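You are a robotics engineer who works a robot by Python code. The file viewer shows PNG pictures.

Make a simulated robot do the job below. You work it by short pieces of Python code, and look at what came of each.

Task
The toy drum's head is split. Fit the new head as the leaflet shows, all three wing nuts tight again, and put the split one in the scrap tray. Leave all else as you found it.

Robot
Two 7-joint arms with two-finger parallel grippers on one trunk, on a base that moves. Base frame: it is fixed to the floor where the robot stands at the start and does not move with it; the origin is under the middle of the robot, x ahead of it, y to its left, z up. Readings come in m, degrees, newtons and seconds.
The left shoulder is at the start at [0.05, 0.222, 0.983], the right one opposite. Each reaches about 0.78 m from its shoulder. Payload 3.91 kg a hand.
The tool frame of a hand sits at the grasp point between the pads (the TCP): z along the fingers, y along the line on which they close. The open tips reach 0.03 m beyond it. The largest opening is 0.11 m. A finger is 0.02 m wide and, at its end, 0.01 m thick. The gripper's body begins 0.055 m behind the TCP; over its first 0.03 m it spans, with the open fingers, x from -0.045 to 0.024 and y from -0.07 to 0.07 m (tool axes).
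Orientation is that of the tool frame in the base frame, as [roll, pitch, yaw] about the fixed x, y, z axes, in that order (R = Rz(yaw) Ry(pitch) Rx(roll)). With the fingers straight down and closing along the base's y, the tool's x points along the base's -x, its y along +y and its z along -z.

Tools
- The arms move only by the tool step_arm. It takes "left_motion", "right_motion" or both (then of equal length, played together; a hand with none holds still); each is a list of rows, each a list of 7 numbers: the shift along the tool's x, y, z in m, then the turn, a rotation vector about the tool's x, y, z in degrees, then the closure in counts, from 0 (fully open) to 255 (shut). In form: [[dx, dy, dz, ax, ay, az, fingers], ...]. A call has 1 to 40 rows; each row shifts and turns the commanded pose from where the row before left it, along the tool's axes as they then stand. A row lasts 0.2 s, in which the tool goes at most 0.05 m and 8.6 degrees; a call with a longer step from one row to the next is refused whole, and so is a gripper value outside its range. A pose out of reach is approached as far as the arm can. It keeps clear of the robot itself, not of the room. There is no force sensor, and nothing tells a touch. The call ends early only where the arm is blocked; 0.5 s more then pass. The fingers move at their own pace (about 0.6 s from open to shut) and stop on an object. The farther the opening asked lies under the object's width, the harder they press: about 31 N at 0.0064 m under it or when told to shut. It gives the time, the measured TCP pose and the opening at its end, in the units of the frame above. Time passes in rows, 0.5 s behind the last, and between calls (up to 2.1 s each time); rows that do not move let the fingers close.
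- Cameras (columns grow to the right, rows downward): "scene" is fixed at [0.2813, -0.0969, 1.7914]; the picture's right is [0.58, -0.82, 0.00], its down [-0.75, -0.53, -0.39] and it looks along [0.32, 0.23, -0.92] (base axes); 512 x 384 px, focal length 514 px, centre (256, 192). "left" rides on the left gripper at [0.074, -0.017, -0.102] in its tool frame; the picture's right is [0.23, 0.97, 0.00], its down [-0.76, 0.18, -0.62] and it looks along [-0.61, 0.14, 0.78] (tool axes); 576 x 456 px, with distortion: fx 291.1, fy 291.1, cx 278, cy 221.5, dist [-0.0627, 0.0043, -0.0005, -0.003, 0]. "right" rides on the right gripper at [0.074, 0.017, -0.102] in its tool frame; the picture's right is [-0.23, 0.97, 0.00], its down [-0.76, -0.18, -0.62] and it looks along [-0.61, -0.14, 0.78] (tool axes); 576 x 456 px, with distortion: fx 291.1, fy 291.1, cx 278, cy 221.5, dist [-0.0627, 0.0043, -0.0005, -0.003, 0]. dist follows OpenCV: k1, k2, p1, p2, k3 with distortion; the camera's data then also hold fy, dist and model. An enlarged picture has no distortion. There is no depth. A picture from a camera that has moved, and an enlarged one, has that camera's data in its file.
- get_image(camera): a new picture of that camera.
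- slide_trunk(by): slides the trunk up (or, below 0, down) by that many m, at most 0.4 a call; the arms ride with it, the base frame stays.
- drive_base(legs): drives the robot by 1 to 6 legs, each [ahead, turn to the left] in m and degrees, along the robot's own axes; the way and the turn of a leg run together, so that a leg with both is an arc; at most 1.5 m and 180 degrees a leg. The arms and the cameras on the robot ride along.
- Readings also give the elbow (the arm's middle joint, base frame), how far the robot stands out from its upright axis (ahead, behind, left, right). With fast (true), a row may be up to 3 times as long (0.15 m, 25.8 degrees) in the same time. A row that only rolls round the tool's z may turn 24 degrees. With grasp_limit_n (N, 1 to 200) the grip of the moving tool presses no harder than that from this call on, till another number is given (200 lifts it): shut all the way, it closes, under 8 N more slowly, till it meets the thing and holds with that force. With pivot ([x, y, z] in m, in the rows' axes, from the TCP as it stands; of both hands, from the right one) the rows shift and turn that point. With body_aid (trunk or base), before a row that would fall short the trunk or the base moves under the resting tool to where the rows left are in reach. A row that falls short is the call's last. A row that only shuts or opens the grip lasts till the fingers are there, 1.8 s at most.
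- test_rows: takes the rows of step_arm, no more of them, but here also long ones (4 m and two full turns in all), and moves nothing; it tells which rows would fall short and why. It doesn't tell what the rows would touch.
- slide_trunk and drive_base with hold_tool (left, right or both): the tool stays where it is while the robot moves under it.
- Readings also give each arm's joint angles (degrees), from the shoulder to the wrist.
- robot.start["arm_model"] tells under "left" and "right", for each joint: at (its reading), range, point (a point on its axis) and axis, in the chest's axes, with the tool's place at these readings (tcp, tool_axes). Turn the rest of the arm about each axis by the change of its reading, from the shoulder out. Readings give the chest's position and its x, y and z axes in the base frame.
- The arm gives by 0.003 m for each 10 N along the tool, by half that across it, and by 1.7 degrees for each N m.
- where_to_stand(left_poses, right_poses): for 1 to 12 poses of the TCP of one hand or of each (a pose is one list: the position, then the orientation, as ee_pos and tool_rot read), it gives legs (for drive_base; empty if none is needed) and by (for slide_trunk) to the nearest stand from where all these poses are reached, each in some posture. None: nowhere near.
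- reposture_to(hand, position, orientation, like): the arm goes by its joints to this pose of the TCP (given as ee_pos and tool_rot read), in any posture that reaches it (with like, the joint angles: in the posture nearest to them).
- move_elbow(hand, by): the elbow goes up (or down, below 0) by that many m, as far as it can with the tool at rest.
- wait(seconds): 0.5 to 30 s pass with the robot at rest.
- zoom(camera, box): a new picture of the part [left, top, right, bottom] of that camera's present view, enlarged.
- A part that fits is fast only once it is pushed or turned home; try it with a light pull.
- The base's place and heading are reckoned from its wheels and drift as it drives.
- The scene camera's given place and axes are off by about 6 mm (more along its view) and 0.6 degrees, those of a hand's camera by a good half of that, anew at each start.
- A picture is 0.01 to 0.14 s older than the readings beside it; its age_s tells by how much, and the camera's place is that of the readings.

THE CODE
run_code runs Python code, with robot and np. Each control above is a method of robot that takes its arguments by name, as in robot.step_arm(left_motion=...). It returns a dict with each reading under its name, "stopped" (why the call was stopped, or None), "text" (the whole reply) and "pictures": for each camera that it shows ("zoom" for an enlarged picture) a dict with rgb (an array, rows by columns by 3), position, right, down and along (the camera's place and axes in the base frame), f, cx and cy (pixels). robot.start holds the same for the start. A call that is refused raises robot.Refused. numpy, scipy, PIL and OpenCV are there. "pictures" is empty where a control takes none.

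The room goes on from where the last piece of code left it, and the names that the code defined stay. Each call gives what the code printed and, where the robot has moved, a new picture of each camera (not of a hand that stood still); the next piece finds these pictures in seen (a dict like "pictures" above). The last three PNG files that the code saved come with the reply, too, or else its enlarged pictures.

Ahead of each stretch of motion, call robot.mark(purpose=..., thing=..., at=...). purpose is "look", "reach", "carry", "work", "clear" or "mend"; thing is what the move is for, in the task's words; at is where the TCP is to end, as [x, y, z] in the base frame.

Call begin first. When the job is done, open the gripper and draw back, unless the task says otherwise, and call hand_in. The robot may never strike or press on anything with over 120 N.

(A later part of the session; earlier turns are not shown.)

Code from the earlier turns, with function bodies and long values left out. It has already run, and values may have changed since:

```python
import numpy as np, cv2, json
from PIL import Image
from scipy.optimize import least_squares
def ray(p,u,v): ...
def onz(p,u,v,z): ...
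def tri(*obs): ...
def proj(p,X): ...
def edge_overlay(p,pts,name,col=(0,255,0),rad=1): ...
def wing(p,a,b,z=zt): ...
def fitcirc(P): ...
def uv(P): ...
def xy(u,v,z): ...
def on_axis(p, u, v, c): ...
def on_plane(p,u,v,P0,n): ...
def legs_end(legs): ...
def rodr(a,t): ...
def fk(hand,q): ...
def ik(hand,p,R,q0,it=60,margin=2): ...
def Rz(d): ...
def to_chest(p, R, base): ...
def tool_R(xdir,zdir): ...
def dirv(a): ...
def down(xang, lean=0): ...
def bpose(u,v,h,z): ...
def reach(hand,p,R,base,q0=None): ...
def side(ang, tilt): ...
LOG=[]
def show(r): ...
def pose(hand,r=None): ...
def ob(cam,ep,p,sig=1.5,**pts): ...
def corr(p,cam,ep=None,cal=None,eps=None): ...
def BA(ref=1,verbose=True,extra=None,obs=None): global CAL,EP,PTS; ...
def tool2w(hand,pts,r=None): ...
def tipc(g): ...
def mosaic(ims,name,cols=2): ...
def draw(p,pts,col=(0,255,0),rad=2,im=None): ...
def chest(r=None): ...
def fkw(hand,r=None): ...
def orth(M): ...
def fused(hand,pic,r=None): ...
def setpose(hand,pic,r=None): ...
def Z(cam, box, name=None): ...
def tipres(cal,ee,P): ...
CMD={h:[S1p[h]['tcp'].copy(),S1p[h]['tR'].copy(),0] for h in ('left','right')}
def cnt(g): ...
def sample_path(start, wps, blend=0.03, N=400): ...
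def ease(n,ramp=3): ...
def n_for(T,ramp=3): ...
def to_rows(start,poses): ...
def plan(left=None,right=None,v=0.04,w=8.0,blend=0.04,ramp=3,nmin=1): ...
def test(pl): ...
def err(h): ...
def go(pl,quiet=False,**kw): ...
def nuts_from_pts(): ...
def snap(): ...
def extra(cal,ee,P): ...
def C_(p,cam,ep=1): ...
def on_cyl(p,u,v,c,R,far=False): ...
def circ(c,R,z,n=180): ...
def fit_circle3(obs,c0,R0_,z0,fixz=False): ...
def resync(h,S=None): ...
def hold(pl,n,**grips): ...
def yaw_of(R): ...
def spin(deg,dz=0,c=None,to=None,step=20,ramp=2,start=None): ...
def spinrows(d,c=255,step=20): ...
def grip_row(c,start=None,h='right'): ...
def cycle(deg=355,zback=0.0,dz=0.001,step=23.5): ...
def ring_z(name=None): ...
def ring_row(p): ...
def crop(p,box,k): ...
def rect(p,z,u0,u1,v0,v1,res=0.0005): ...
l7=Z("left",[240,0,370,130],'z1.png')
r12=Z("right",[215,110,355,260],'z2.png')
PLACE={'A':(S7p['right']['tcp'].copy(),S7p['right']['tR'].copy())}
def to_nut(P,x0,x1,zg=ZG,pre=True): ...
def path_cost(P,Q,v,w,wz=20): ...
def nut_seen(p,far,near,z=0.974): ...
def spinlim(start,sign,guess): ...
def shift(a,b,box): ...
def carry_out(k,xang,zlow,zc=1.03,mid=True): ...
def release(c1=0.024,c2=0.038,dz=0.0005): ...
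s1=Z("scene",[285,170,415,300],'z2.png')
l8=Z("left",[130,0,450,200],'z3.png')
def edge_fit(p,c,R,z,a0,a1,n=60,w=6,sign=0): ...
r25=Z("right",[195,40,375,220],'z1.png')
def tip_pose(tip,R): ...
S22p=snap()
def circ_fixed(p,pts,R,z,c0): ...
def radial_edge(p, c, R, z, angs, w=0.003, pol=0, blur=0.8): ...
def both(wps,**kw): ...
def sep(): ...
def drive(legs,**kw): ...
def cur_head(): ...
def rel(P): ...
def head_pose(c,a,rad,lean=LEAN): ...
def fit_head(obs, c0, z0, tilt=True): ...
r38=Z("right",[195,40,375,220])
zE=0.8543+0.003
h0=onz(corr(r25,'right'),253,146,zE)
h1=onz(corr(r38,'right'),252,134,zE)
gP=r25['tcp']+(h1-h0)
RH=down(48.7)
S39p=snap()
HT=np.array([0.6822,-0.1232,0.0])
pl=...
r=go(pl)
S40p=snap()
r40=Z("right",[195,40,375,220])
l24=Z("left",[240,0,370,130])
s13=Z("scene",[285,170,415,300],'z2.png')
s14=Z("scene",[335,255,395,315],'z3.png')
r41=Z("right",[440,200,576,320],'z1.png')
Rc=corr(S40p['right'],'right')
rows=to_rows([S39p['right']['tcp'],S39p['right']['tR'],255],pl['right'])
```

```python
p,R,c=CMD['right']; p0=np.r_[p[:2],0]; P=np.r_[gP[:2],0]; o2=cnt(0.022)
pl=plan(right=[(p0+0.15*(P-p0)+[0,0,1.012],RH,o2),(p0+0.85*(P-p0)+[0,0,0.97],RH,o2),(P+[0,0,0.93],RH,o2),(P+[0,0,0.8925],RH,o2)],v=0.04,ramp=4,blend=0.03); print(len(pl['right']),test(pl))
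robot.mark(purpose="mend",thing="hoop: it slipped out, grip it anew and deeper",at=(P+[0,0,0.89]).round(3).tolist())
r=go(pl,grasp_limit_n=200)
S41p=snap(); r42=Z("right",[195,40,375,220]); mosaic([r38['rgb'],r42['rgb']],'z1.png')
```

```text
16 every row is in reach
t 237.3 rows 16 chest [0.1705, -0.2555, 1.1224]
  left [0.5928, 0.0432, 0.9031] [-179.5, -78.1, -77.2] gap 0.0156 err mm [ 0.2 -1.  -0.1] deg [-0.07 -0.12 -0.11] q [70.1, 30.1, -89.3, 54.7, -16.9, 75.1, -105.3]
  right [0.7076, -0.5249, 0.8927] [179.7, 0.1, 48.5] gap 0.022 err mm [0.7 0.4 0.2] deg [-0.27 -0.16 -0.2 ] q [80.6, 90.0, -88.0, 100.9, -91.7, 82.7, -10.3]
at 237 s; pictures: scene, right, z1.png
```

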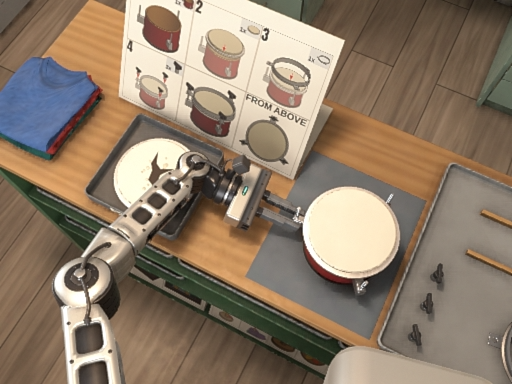

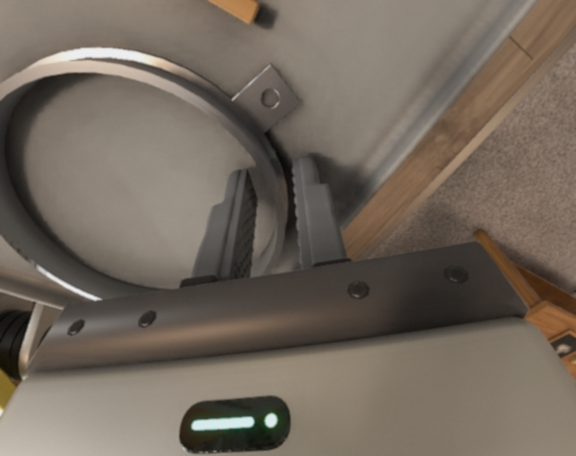

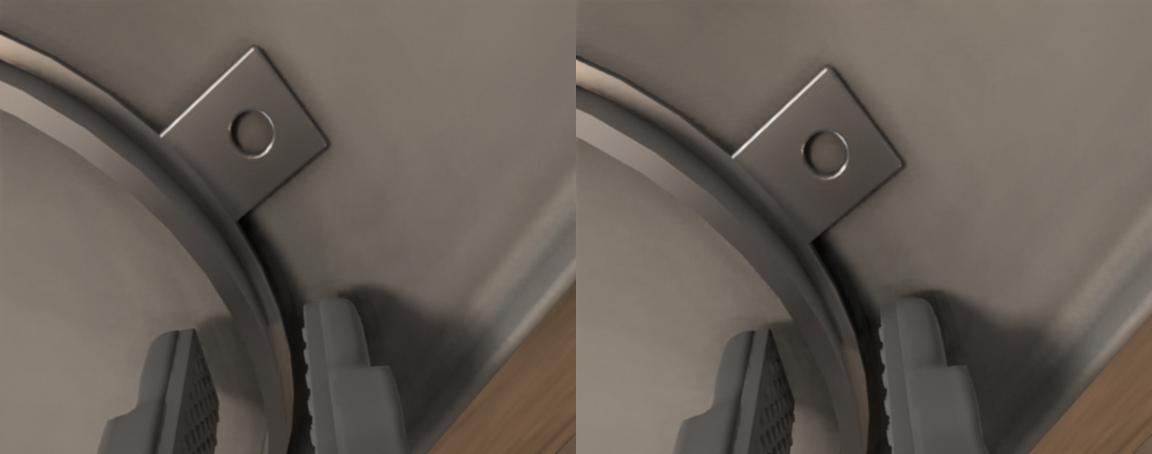

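```python
h2=onz(corr(r42,'right'),250,154,zE); print(h2,r42['tcp'])
resync('right',S41p)
gP=r25['tcp']+(h2-h0); gP[2]=0.8897; print(gP)
r=go({'right':[(gP,RH,cnt(0.018)),(gP,RH,cnt(0.014)),(gP,RH,255),(gP,RH,255)]},grasp_limit_n=200)
S42p=snap(); r43=Z("right",[195,40,375,220]); sa=Z("scene",[452,300,512,384])
r=go(plan(right=[(gP+[0,0,0.015],RH,255)],v=0.005,ramp=2))
S43p=snap(); r44=Z("right",[195,40,375,220]); sb=Z("scene",[452,300,512,384]); mosaic([r43['rgb'],r44['rgb'],S42p['right']['rgb'],S43p['right']['rgb']],'z1.png'); mosaic([sa['rgb'],sb['rgb']],'z2.png')
```

```text
[ 0.74   -0.5002  0.8573] [ 0.7081 -0.5246  0.8925]
[ 0.7076 -0.525   0.8897]
t 238.4 rows 4 chest [0.1705, -0.2555, 1.1224]
  left [0.5928, 0.0432, 0.9031] [-179.5, -78.1, -77.2] gap 0.0156 err mm [ 0.2 -1.  -0.1] deg [-0.07 -0.12 -0.11] q [70.1, 30.1, -89.3, 54.7, -16.9, 75.2, -105.3]
  right [0.7065, -0.5235, 0.8897] [-179.9, -0.3, 48.5] gap 0.0015 err mm [-1.1  1.5  0. ] deg [ 0.29 -0.12 -0.2 ] q [80.2, 90.1, -88.3, 100.7, -91.3, 82.0, -10.6]
t 239.7 rows 5 chest [0.1705, -0.2555, 1.1224]
  left [0.5928, 0.0432, 0.9031] [-179.5, -78.1, -77.2] gap 0.0156 err mm [ 0.2 -1.  -0.1] deg [-0.07 -0.12 -0.11] q [70.1, 30.1, -89.3, 54.7, -16.9, 75.1, -105.3]
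  right [0.706, -0.5248, 0.904] [-179.6, 0.1, 48.4] gap 0.0015 err mm [-1.6  0.2 -0.7] deg [ 0.19  0.37 -0.3 ] q [81.3, 90.3, -86.6, 101.0, -90.7, 84.9, -10.6]
at 240 s; pictures: scene, right, z1.png, z2.png
```

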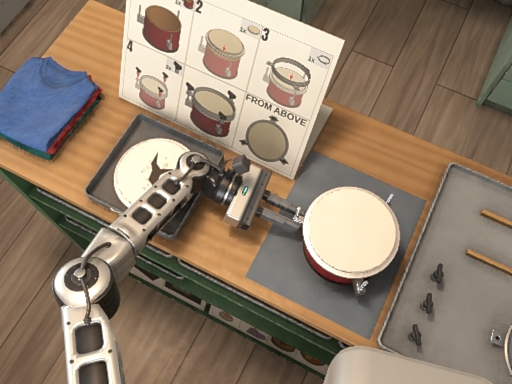

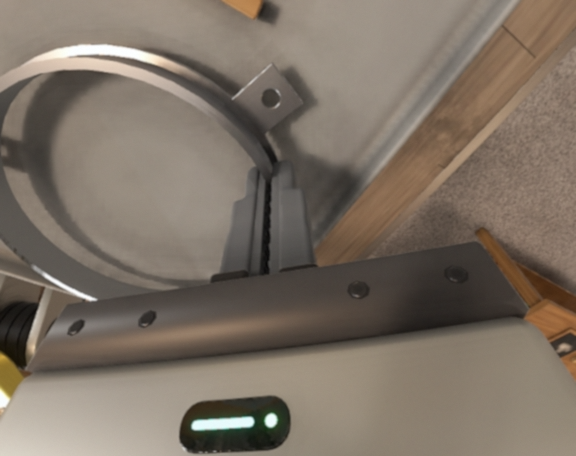

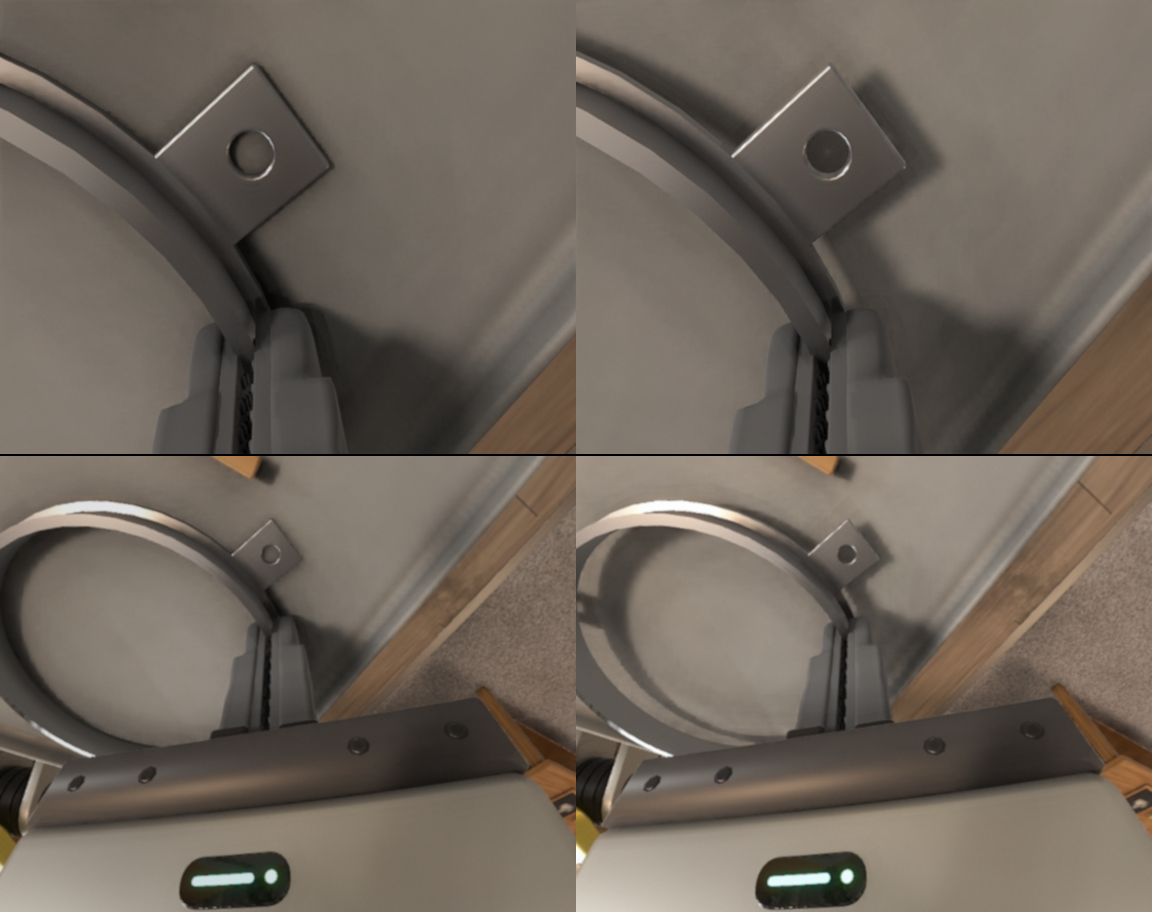

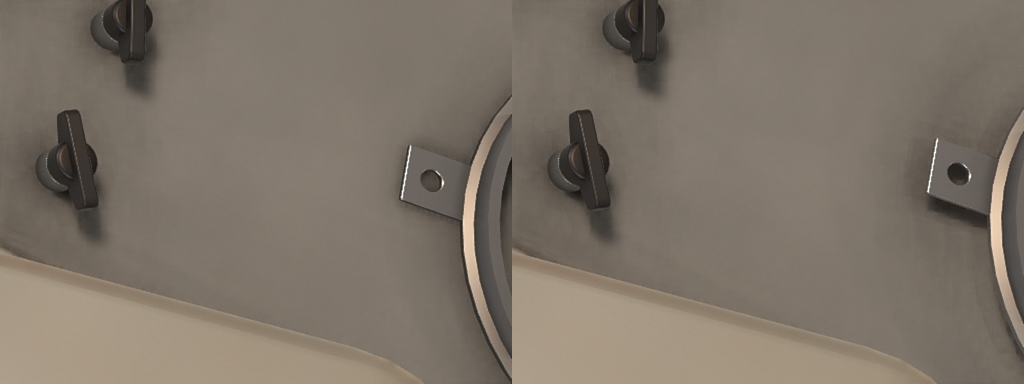

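```python
resync('right',S43p)
p,R,c=CMD['right']; p0=np.r_[p[:2],0]
pl=plan(right=[(p0+[0,0,0.935],RH,255),(p0+0.3*(HT-p0)+[0,0,1.005],RH,255),(p0+0.9*(HT-p0)+[0,0,1.022],RH,255),(HT+[0,0,1.012],RH,255),(HT+[0,0,0.997],RH,255)],v=0.022,ramp=5,blend=0.03); print(len(pl['right']),test(pl))
robot.mark(purpose="carry",thing="hoop onto the drum",at=(HT+[0,0,0.976]).round(3).tolist())
r=go(pl)
S44p=snap(); r45=Z("right",[195,40,375,220]); l25=Z("left",[240,0,370,130]); mosaic([r45['rgb'],l25['rgb']],'z1.png'); s16=Z("scene",[285,170,415,300],'z2.png'); s17=Z("scene",[335,255,395,315],'z3.png')
```

```text
26 every row is in reach
t 245.2 rows 26 chest [0.171, -0.2544, 1.121]
  left [0.5928, 0.0432, 0.9031] [-179.5, -78.1, -77.2] gap 0.0156 err mm [ 0.2 -1.  -0.1] deg [-0.07 -0.12 -0.11] q [70.2, 30.3, -89.2, 55.0, -17.0, 75.0, -105.1]
  right [0.681, -0.1251, 0.996] [179.9, -0.1, 48.7] gap 0.0015 err mm [-1.2 -1.9 -1. ] deg [ 0.01 -0.14 -0.  ] q [95.6, 25.7, -86.3, 78.2, -86.4, 97.0, 31.3]
at 245 s; pictures: scene, right, z1.png, z2.png, z3.png
```

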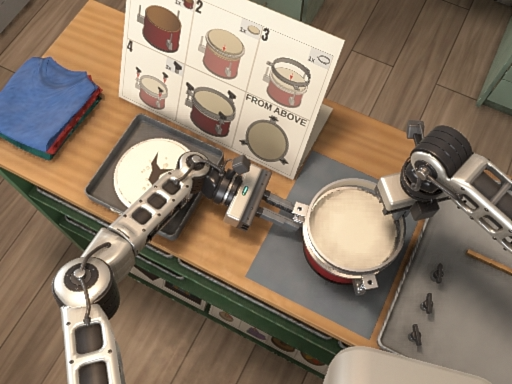

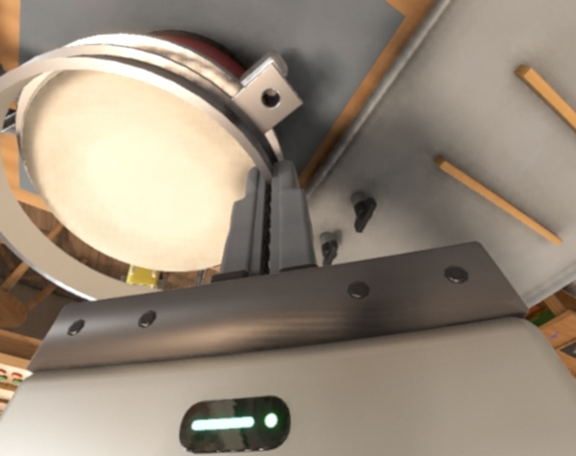

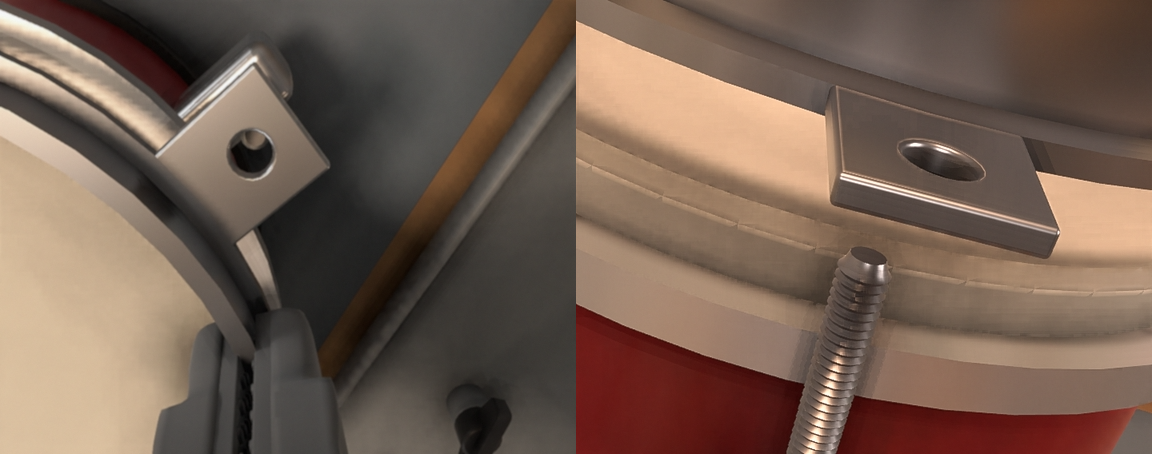

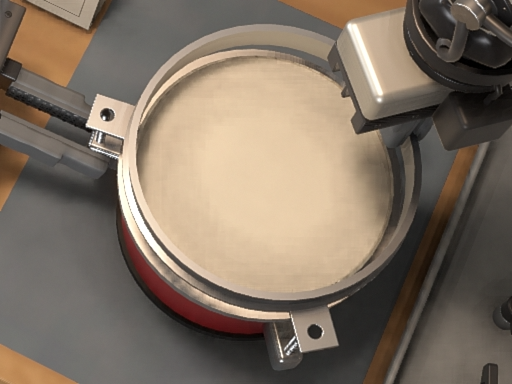

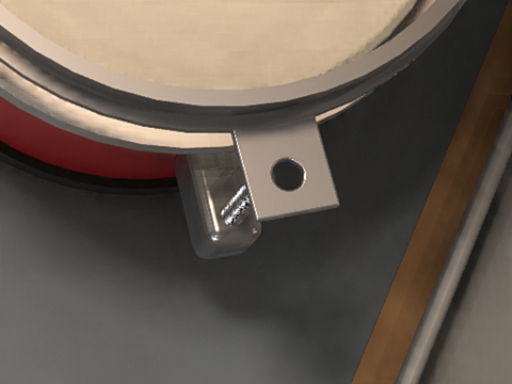

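```python
def hoop_offsets(l,lq,s,sq,sBq,sBp,rp,rq_h,rq_s,zC):
    lc=corr(l,'left'); 
    stA,e1=tri((lc,293,256),(corr(s13,'scene'),104,114)); hoA,e2=tri((lc,*lq),(corr(s,'scene'),*sq))
    zst=stA[2]; zB=(hoA[2]+2*zC)/3
    stB=onz(corr(s14,'scene'),266,176,0.9527); hoB=onz(corr(sBp,'scene'),*sBq,zB)
    rc=corr(rp,'right'); stC=onz(rc,*rq_s,0.9527); hoC=onz(rc,*rq_h,zC)
    print('A',stA,hoA,e1,e2); print('B',stB,hoB); print('C',stC,hoC)
    S=np.array([stA,stB,stC])[:,:2]; H=np.array([hoA,hoB,hoC])[:,:2]; print('off mm',((S-H)*1000).round(1))
    t=rp['tcp'][:2]
    f=lambda x:((H-t)@Rz(x[2])[:2,:2].T+t+x[:2]-S).ravel()*1000
    s_=least_squares(f,[0,0,0],x_scale=[0.001,0.001,1]); print(s_.x,s_.fun.round(2)); return s_.x
zC=S44p['right']['tcp'][2]-(S42p['right']['tcp'][2]-zE); print(zC)
xH=hoop_offsets(l25,(365,160),s16,(107,114),(288,174),s17,r45,(252,154),(254,139),zC)
```

```text
0.9628265531098483
A [0.5973 0.0244 0.9535] [0.5941 0.0215 0.963 ] [0.0006, 0.0006] [0.0, 0.0]
B [ 0.5501 -0.1388  0.9527] [ 0.5506 -0.1428  0.9629]
C [ 0.7139 -0.0998  0.9527] [ 0.7138 -0.0996  0.9628]
off mm [[ 3.2  2.9]
 [-0.4  3.9]
 [ 0.1 -0.3]]
[-0.0003  0.0007 -1.3969] [ 0.06 -0.11 -0.29 -0.04  0.23  0.15]
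at 245 s; pictures: none, as the robot has not moved
```

```python
p,R,c=CMD['right']
p1=p+[xH[0],xH[1],-0.005]; R1=Rz(xH[2])@R
r=go({'right':[(p+(p1-p)*0.5,Rz(xH[2]*0.7)@R,255),(p1,R1,255)]})
S45p=snap(); r46=Z("right",[195,40,375,220]); l26=Z("left",[240,0,370,130]); mosaic([r46['rgb'],l26['rgb']],'z1.png'); s18=Z("scene",[285,170,415,300],'z2.png'); s19=Z("scene",[335,255,395,315],'z3.png')
```

```text
t 245.8 rows 2 chest [0.171, -0.2543, 1.121]
  left [0.5928, 0.0433, 0.9031] [-179.5, -78.1, -77.2] gap 0.0156 err mm [ 0.2 -0.9 -0.1] deg [-0.07 -0.12 -0.11] q [70.2, 30.3, -89.2, 55.0, -17.0, 75.0, -105.1]
  right [0.6807, -0.1227, 0.9905] [180.0, -0.1, 47.5] gap 0.0015 err mm [-1.2 -0.2 -1.5] deg [ 0.07 -0.07  0.2 ] q [95.1, 25.6, -86.5, 78.4, -86.8, 96.4, 32.9]
at 246 s; pictures: scene, right, z1.png, z2.png, z3.png
```

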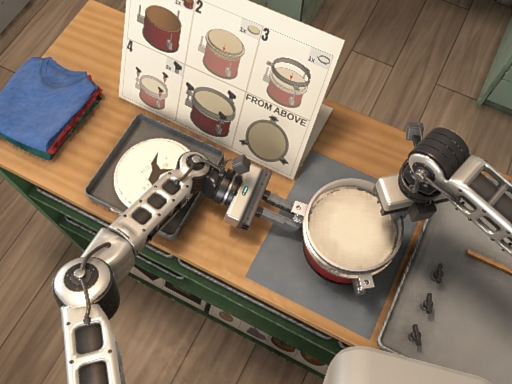

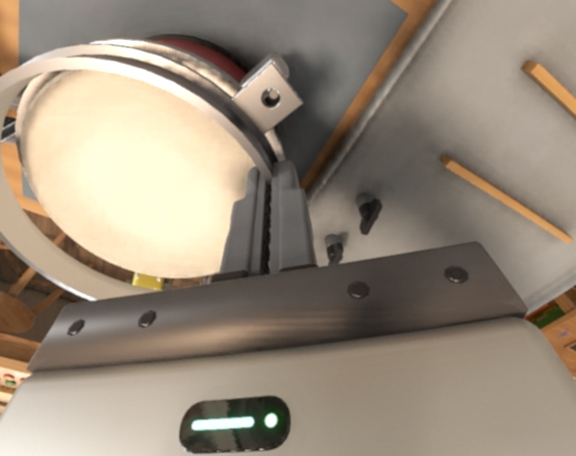

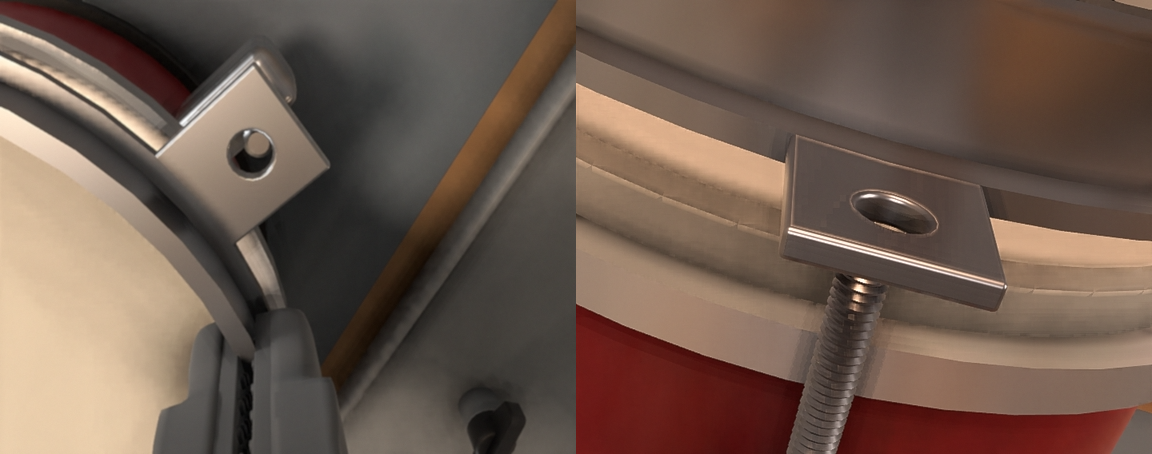

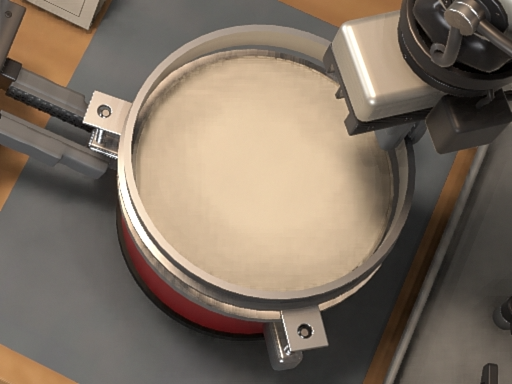

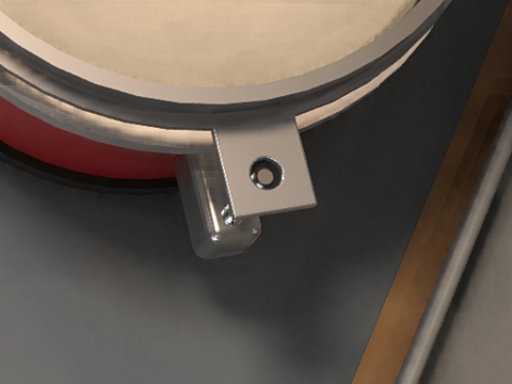

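```python
zC=S45p['right']['tcp'][2]-(S42p['right']['tcp'][2]-zE); print(zC)
xH=hoop_offsets(l26,(318,212),s18,(104,111),(266,173),s19,r46,(252,154),(258,145),zC)
p,R,c=CMD['right']
p1=p+[xH[0],xH[1],0]; R1=Rz(xH[2])@R
zt_=0.9772; dz=zt_-S45p['right']['tcp'][2]; print(dz)
if np.linalg.norm(xH[:2])<0.002 and abs(xH[2])<0.6:
    pl={'right':[(p1,R1,255)]+[(p1+[0,0,dz*f],R1,255) for f in (0.15,0.35,0.58,0.8,0.94,1.0)]}
    robot.mark(purpose="work",thing="hoop: lower it down the studs",at=(p1+[0,0,dz]).round(3).tolist())
    r=go(pl)
    S46p=snap(); r47=Z("right",[195,40,375,220]); l27=Z("left",[240,30,370,160]); mosaic([r47['rgb'],l27['rgb']],'z1.png'); s20=Z("scene",[285,170,415,300],'z2.png')
```

```text
0.9584879120745879
A [0.5973 0.0244 0.9535] [0.5966 0.0247 0.9584] [0.0006, 0.0006] [0.0001, 0.0001]
B [ 0.5501 -0.1388  0.9527] [ 0.549  -0.1382  0.9585]
C [ 0.7147 -0.0997  0.9527] [ 0.7142 -0.0988  0.9585]
off mm [[ 0.7 -0.3]
 [ 1.1 -0.6]
 [ 0.6 -0.9]]
[ 0.0008 -0.0006 -0.0119] [ 0.1  -0.3  -0.34  0.06  0.23  0.25]
-0.013610038302558247
t 247.4 rows 7 chest [0.1709, -0.2543, 1.121]
  left [0.5929, 0.0433, 0.9031] [-179.5, -78.1, -77.2] gap 0.0156 err mm [ 0.3 -0.9 -0.1] deg [-0.07 -0.12 -0.11] q [70.2, 30.3, -89.2, 55.0, -17.0, 75.0, -105.1]
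  right [0.6814, -0.1229, 0.9786] [180.0, -0.2, 47.5] gap 0.0015 err mm [-1.3  0.2  0.2] deg [ 0.15 -0.14  0.21] q [93.9, 25.9, -87.1, 78.8, -87.6, 95.1, 32.8]
at 247 s; pictures: scene, right, z1.png, z2.png
```

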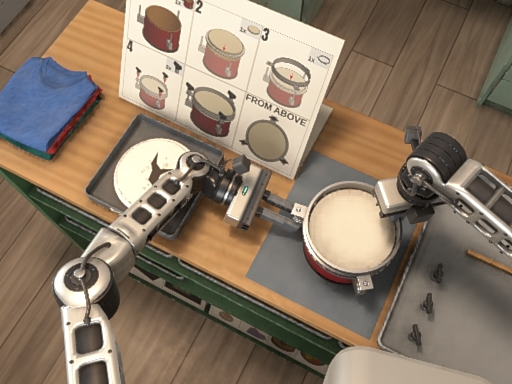

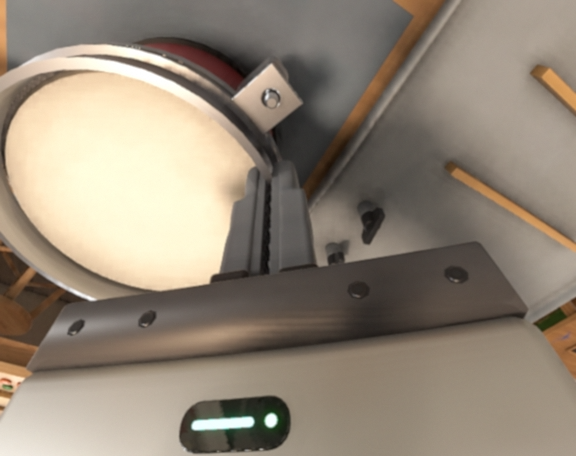

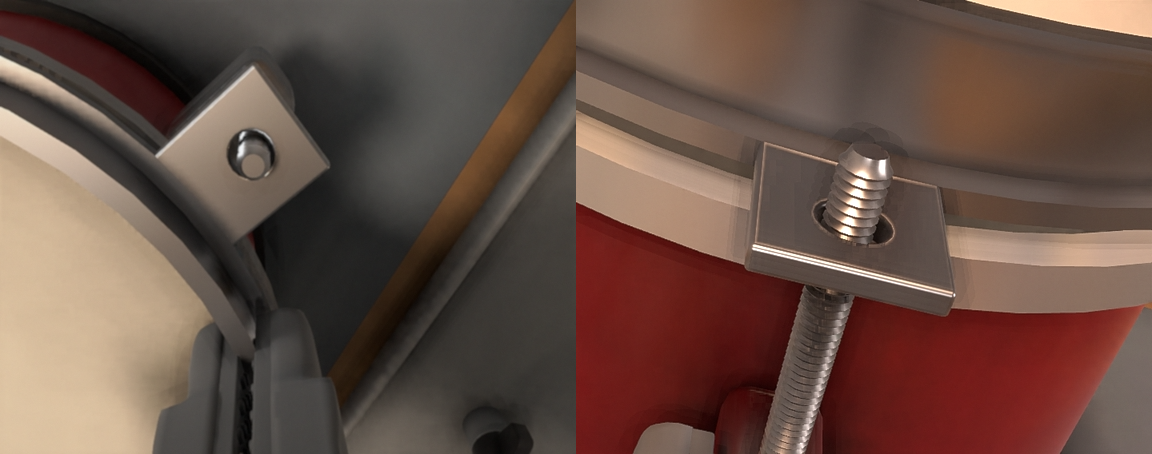

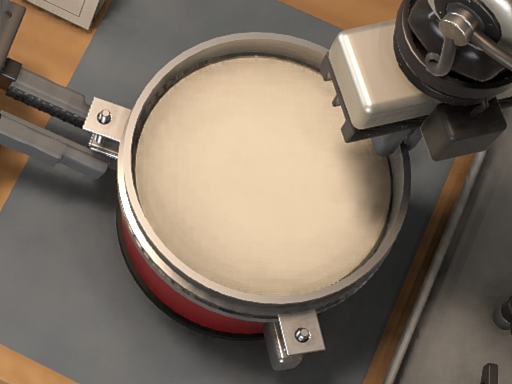

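```python
p,R,c=CMD['right']; p1=p+[0,0,-0.0022]
robot.mark(purpose="clear",thing="hoop: let it settle on the head's rim",at=p1.round(3).tolist())
r=go({'right':[(p1,R,255),(p1,R,cnt(0.0045)),(p1,R,cnt(0.009)),(p1,R,cnt(0.018))]})
S47p=snap(); r48=Z("right",[195,40,375,220]); l28=Z("left",[240,30,370,160]); mosaic([r48['rgb'],l28['rgb']],'z1.png'); s21=Z("scene",[285,170,415,300]); mosaic([s1['rgb'],s21['rgb']],'z2.png')
l29=Z("left",[130,0,450,200]); mosaic([l8['rgb'],l29['rgb']],'z3.png')
```

```text
t 248.2 rows 4 chest [0.1708, -0.2546, 1.1211]
  left [0.5929, 0.0433, 0.9031] [-179.5, -78.1, -77.2] gap 0.0156 err mm [ 0.3 -0.9 -0.1] deg [-0.07 -0.12 -0.11] q [70.1, 30.2, -89.2, 54.8, -17.0, 75.1, -105.1]
  right [0.6809, -0.1233, 0.9772] [179.7, -0.4, 47.4] gap 0.0175 err mm [-1.8 -0.2  1. ] deg [ 0.09 -0.49  0.11] q [93.8, 25.9, -87.1, 78.9, -87.9, 95.0, 33.0]
at 248 s; pictures: scene, right, z1.png, z2.png, z3.png
```

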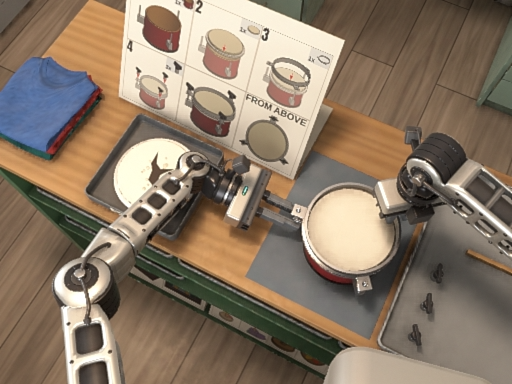

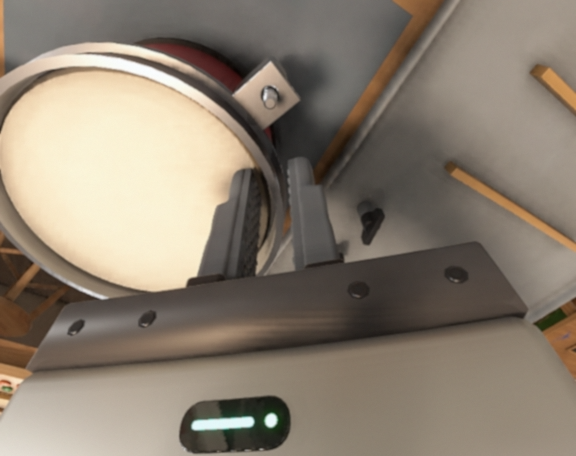

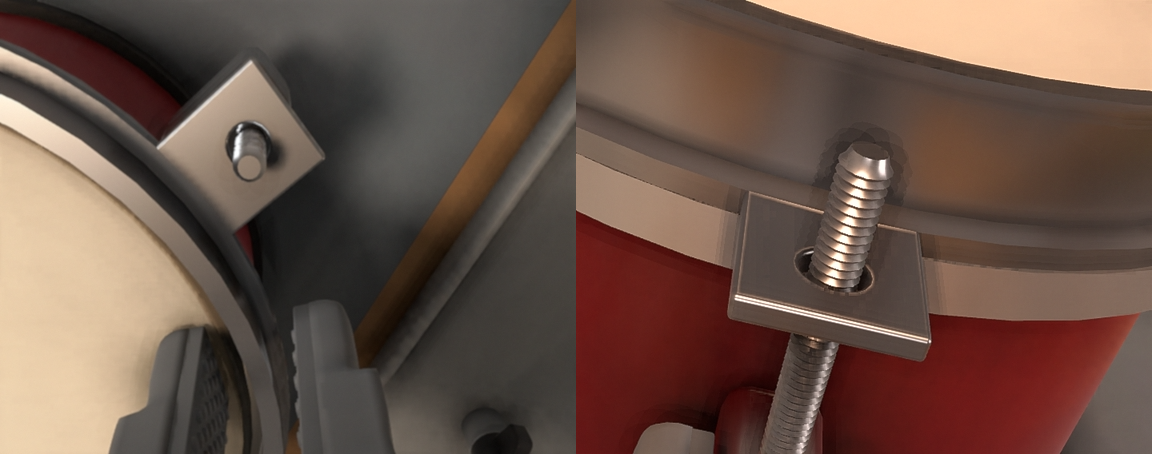

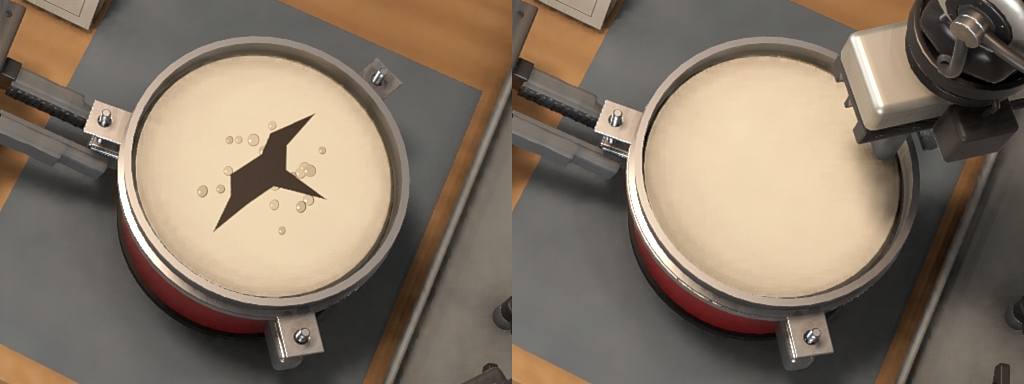

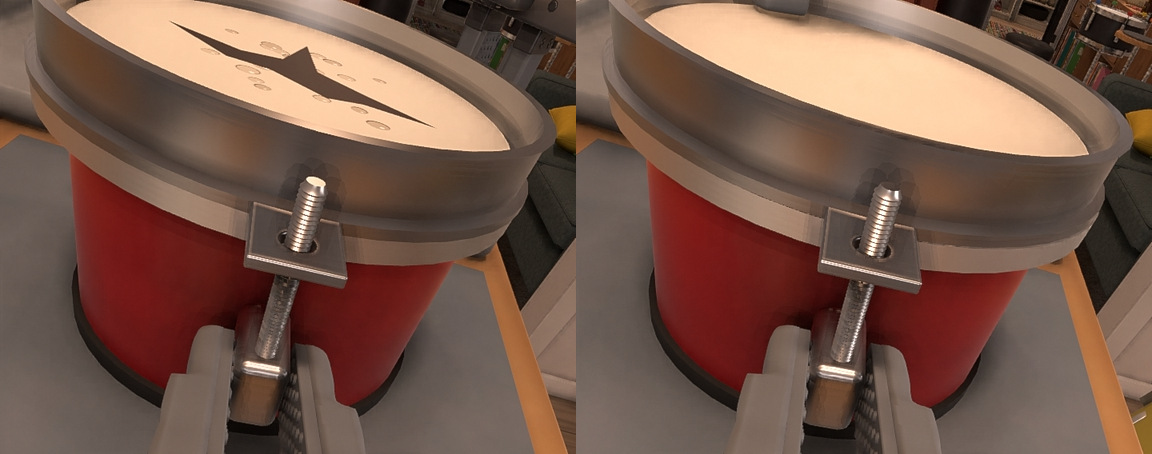

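```python
resync('right',S47p)
Rc=corr(S47p['right'],'right'); rn=Z("right",[345,190,405,250],'z2.png')
p,R,c=CMD['right']; p0=np.r_[p[:2],0]; P=np.r_[PLACE['A'][0][:2],0]+[-0.0003,0,0]; o=cnt(0.034); print(P)
ZP=0.9065
pl=plan(right=[(p+[0,0,0.025],R,cnt(0.02)),(p0+0.3*(P-p0)+[0,0,1.01],down(95),o),(p0+0.9*(P-p0)+[0,0,0.985],down(170),o),(P+[0,0,0.945],down(203),o),(P+[0,0,ZP],down(203),o)],w=8.4,ramp=3,blend=0.03); print(len(pl['right']),test(pl))
robot.mark(purpose="reach",thing="first wing nut",at=(P+[0,0,ZP]).round(3).tolist())
r=go(pl)
S48p=snap(); r49=Z("right",[215,110,355,260],'z1.png')
```

```text
[ 0.6606 -0.2421  0.    ]
23 every row is in reach
t 253.3 rows 23 chest [0.1701, -0.2556, 1.1237]
  left [0.5929, 0.0433, 0.9031] [-179.5, -78.2, -77.0] gap 0.0156 err mm [ 0.3 -0.9 -0.1] deg [-0.17 -0.15  0.09] q [69.9, 30.0, -89.2, 54.3, -17.0, 75.3, -105.5]
  right [0.6591, -0.2426, 0.9061] [179.9, -0.3, -156.7] gap 0.0343 err mm [-1.5 -0.5 -0.4] deg [-0.03  0.32  0.3 ] q [82.5, 49.4, -85.7, 103.8, -94.8, 89.9, -121.9]
at 253 s; pictures: scene, right, z2.png, z1.png
```

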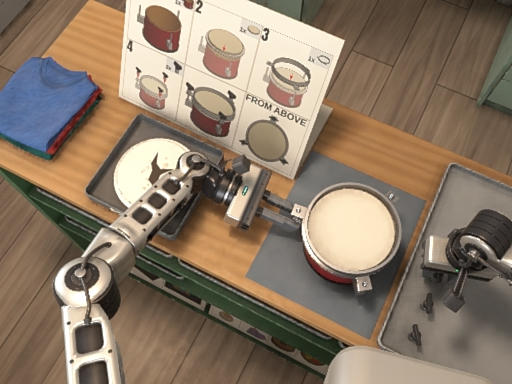

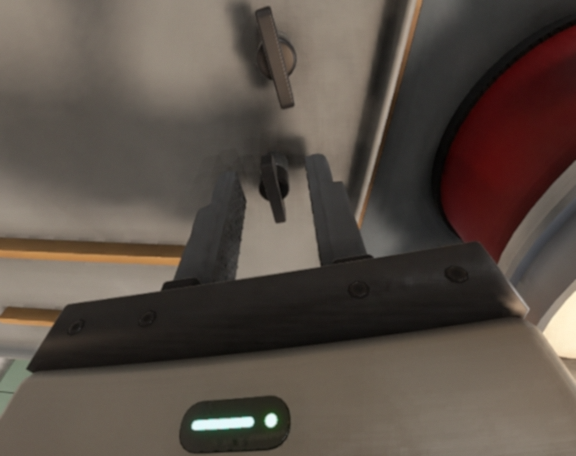

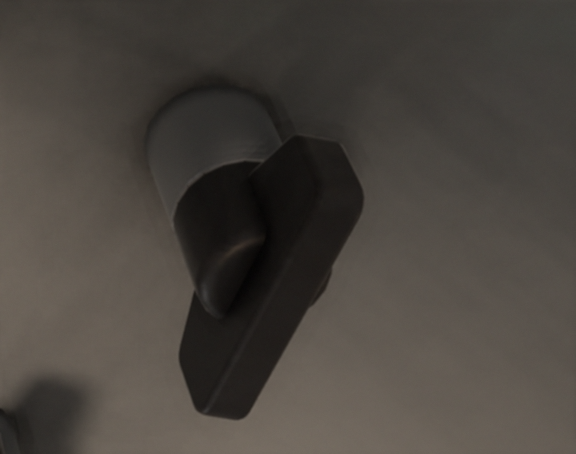

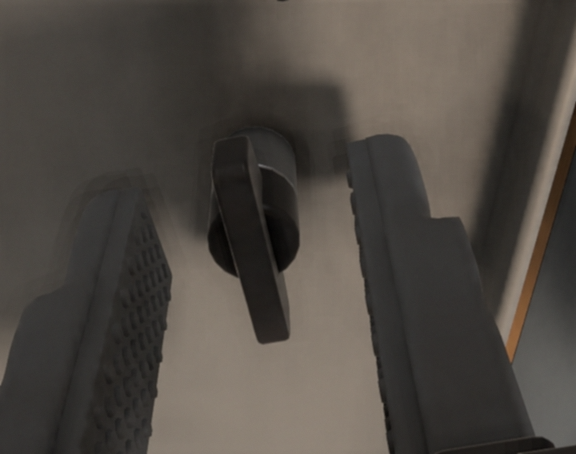

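```python
ZTOP=0.8543+0.0346
cn=nut_seen(r49,(230,180),(273,341),ZTOP); resync('right',S48p)
def pick_and_hover(cn,xg,stud,xh,zh=1.0095):
    g=np.r_[cn[:2],ZP]; Rg=down(xg)
    r=go({'right':[(g,Rg,cnt(0.024)),(g,Rg,255),(g,Rg,255)]},quiet=True); print('gap',r['right_finger_gap'])
    assert 0.012<r['right_finger_gap']<0.017
    p0=np.r_[g[:2],0]; S=np.r_[stud[:2],0]; Rh=down(xh); u_=(S-p0)/np.linalg.norm(S-p0)
    pl=plan(right=[(p0+[0,0,0.96],Rg,255),(p0+u_*0.03+[0,0,1.035],down((xg+xh)/2),255),(S-u_*0.015+[0,0,1.035],Rh,255),(S+[0,0,1.024],Rh,255),(S+[0,0,zh],Rh,255)],v=0.03,ramp=4,blend=0.024)
    t=test(pl); print(len(pl['right']),t); assert 'every row' in t
    robot.mark(purpose="carry",thing="wing nut onto its stud",at=(S+[0,0,0.996]).round(3).tolist())
    return go(pl)
SA=np.array([0.5977,0.0243,0])
r=pick_and_hover(cn+[-0.0003,0,0],203.3,SA,248)
S49p=snap(); r50=Z("right",[215,110,355,260]); l30=Z("left",[240,0,370,130]); mosaic([r12['rgb'],r50['rgb'],l7['rgb'],l30['rgb']],'z1.png')
```

```text
wing [ 0.661  -0.243   0.8889] 0.0322 -157.7 tcp [ 0.6594 -0.2431  0.9056] off mm [1.588  0.0629]
gap 0.0142
17 every row is in reach
t 258.0 rows 17 chest [0.1701, -0.2541, 1.1215]
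  left [0.5929, 0.0433, 0.9031] [-179.6, -78.1, -76.9] gap 0.0156 err mm [ 0.3 -0.9 -0.1] deg [-0.08 -0.1   0.09] q [70.4, 30.2, -89.9, 54.8, -16.4, 75.0, -105.4]
  right [0.5998, 0.0257, 1.0076] [180.0, -0.2, -112.2] gap 0.0141 err mm [ 2.1  1.4 -1.9] deg [-0.19  0.08 -0.2 ] q [96.0, -4.6, -83.6, 53.4, -88.6, 98.6, -162.2]
at 258 s; pictures: scene, right, z1.png
```

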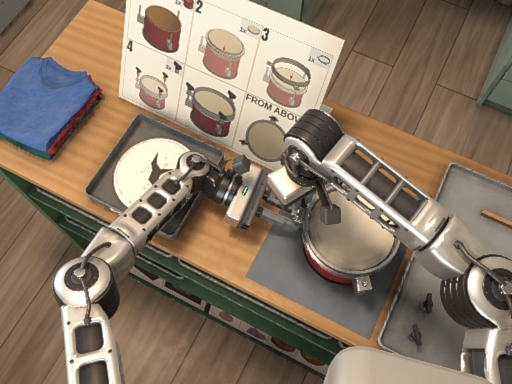

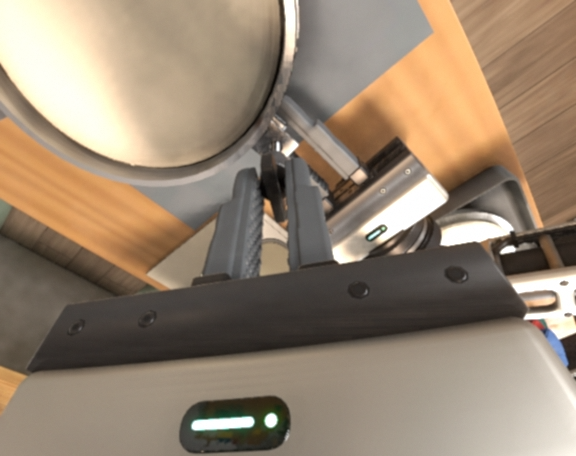

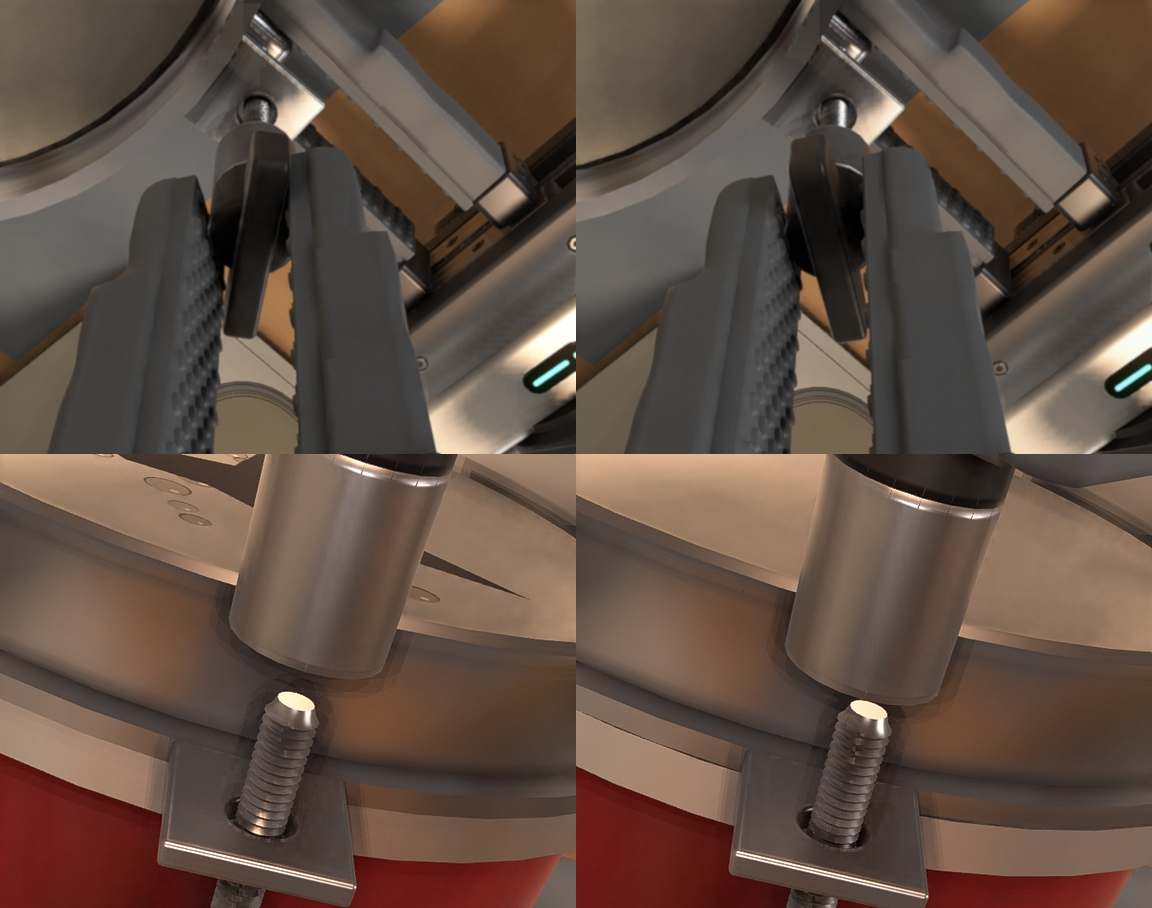

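```python
resync('right',S49p)
p,R,c=CMD['right']; print(p)
p1=p+[-0.0012,-0.0007,0]; R1=down(248)
dz=-0.0145
pl={'right':[(p1+[0,0,dz*f],R1,255) for f in (0.06,0.22,0.45,0.7,0.9,1.0)]}
robot.mark(purpose="work",thing="first wing nut: start it on the stud and screw it down",at=(p1+[0,0,-0.0165]).round(3).tolist())
r=go(pl)
S50p=snap(); q0=ring_z('z1.png'); print(S50p['right']['tcp'],ring_row(q0))
```

```text
[0.5994 0.0248 1.008 ]
t 259.3 rows 6 chest [0.1696, -0.2545, 1.1218]
  left [0.5929, 0.0433, 0.9031] [-179.6, -78.1, -76.9] gap 0.0156 err mm [ 0.3 -0.9 -0.1] deg [-0.08 -0.1   0.09] q [70.3, 30.0, -89.9, 54.4, -16.4, 75.2, -105.5]
  right [0.598, 0.0249, 1.0032] [-179.7, 0.6, -112.2] gap 0.0141 err mm [-0.2  0.8  9.7] deg [ 0.44 -0.5  -0.2 ] q [95.4, -3.7, -83.8, 55.2, -89.3, 97.4, -161.3]
[0.5977 0.024  1.0031] 60.0
at 259 s; pictures: scene, right, z1.png
```

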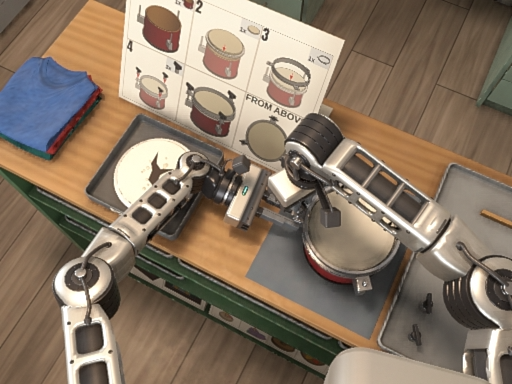

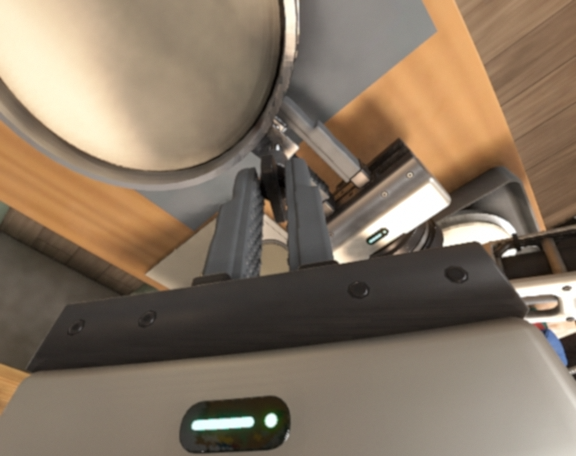

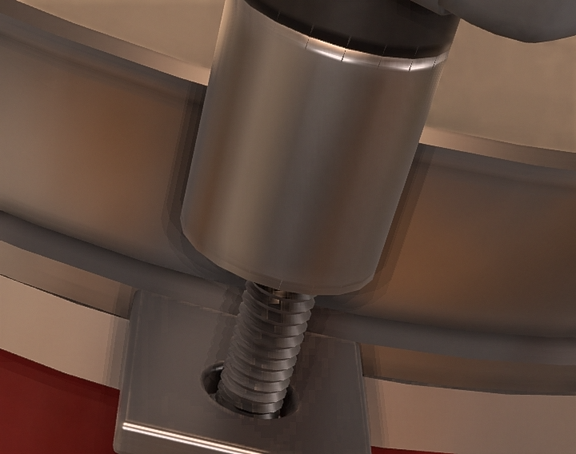

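```python
r51=Z("right",[245,130,305,190]); q1=Z("left",[270,40,340,110]); mosaic([r51['rgb'],q1['rgb']],'z1.png')
r52=Z("right",[215,110,355,260]); mosaic([r50['rgb'],r52['rgb']],'z2.png')
```

```text
at 259 s; pictures: z1.png, z2.png
```

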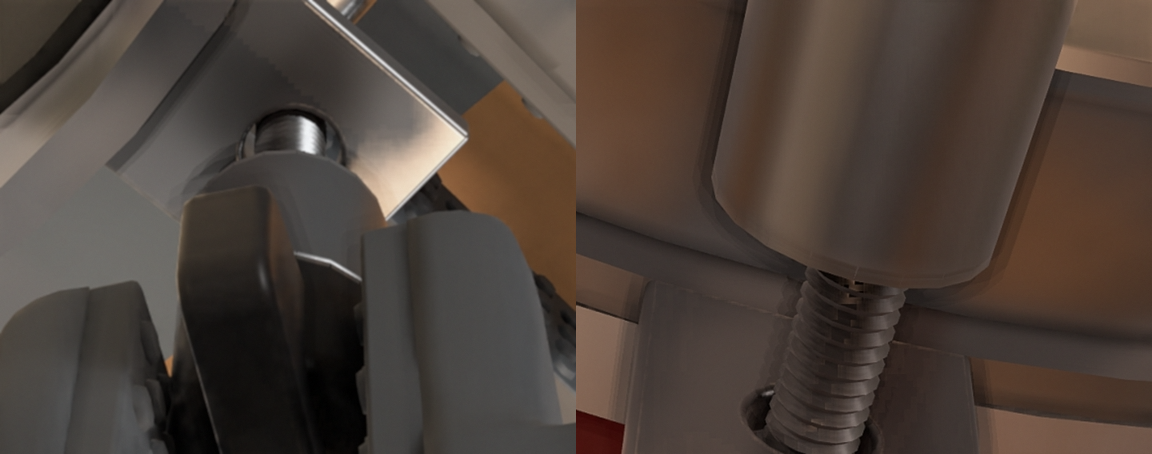

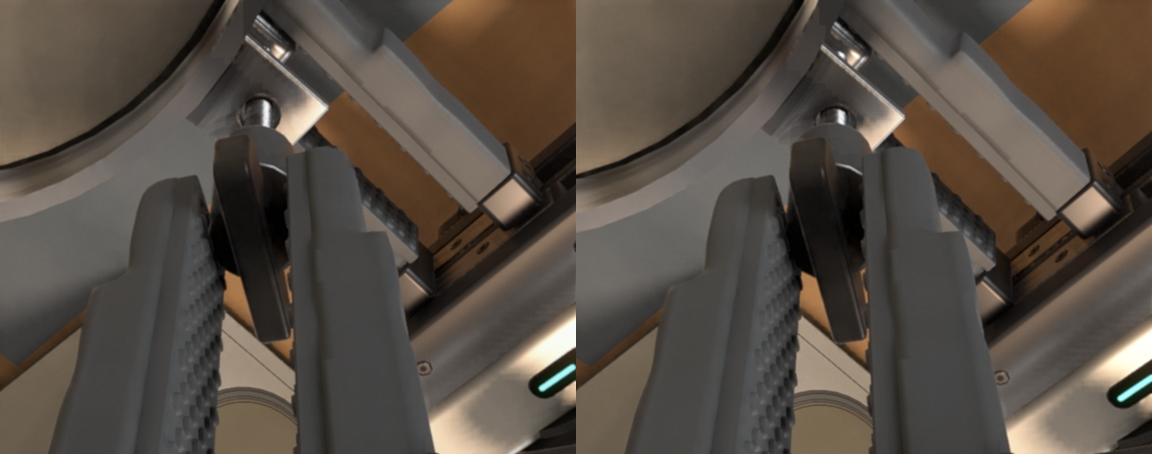

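```python
p,R,c=CMD['right']
robot.mark(purpose="mend",thing="first wing nut: centre it on the stud",at=[0.597,0.023,1.004])
r=go({'right':[(p+[0,0,0.006],R,255),(p+[-0.0005,-0.0005,0.0105],R,255),(p+[-0.0011,-0.0009,0.0105],R,255)]})
S51p=snap(); r53=Z("right",[245,130,305,190]); q2=Z("left",[270,40,340,110]); mosaic([r53['rgb'],q2['rgb']],'z1.png'); print(S51p['right']['tcp'])
```

```text
t 260.1 rows 3 chest [0.1701, -0.2541, 1.1214]
  left [0.5929, 0.0433, 0.9031] [-179.5, -78.1, -76.9] gap 0.0156 err mm [ 0.3 -0.9 -0.1] deg [-0.07 -0.12  0.19] q [70.4, 30.2, -89.9, 54.8, -16.4, 75.0, -105.4]
  right [0.5959, 0.0234, 1.0043] [-179.9, 0.1, -112.0] gap 0.0141 err mm [-1.2  0.2  0.3] deg [ 0.06 -0.13 -0.  ] q [95.7, -3.6, -83.6, 55.5, -88.8, 98.1, -161.1]
[0.5961 0.0228 1.0052]
at 260 s; pictures: scene, z1.png
```

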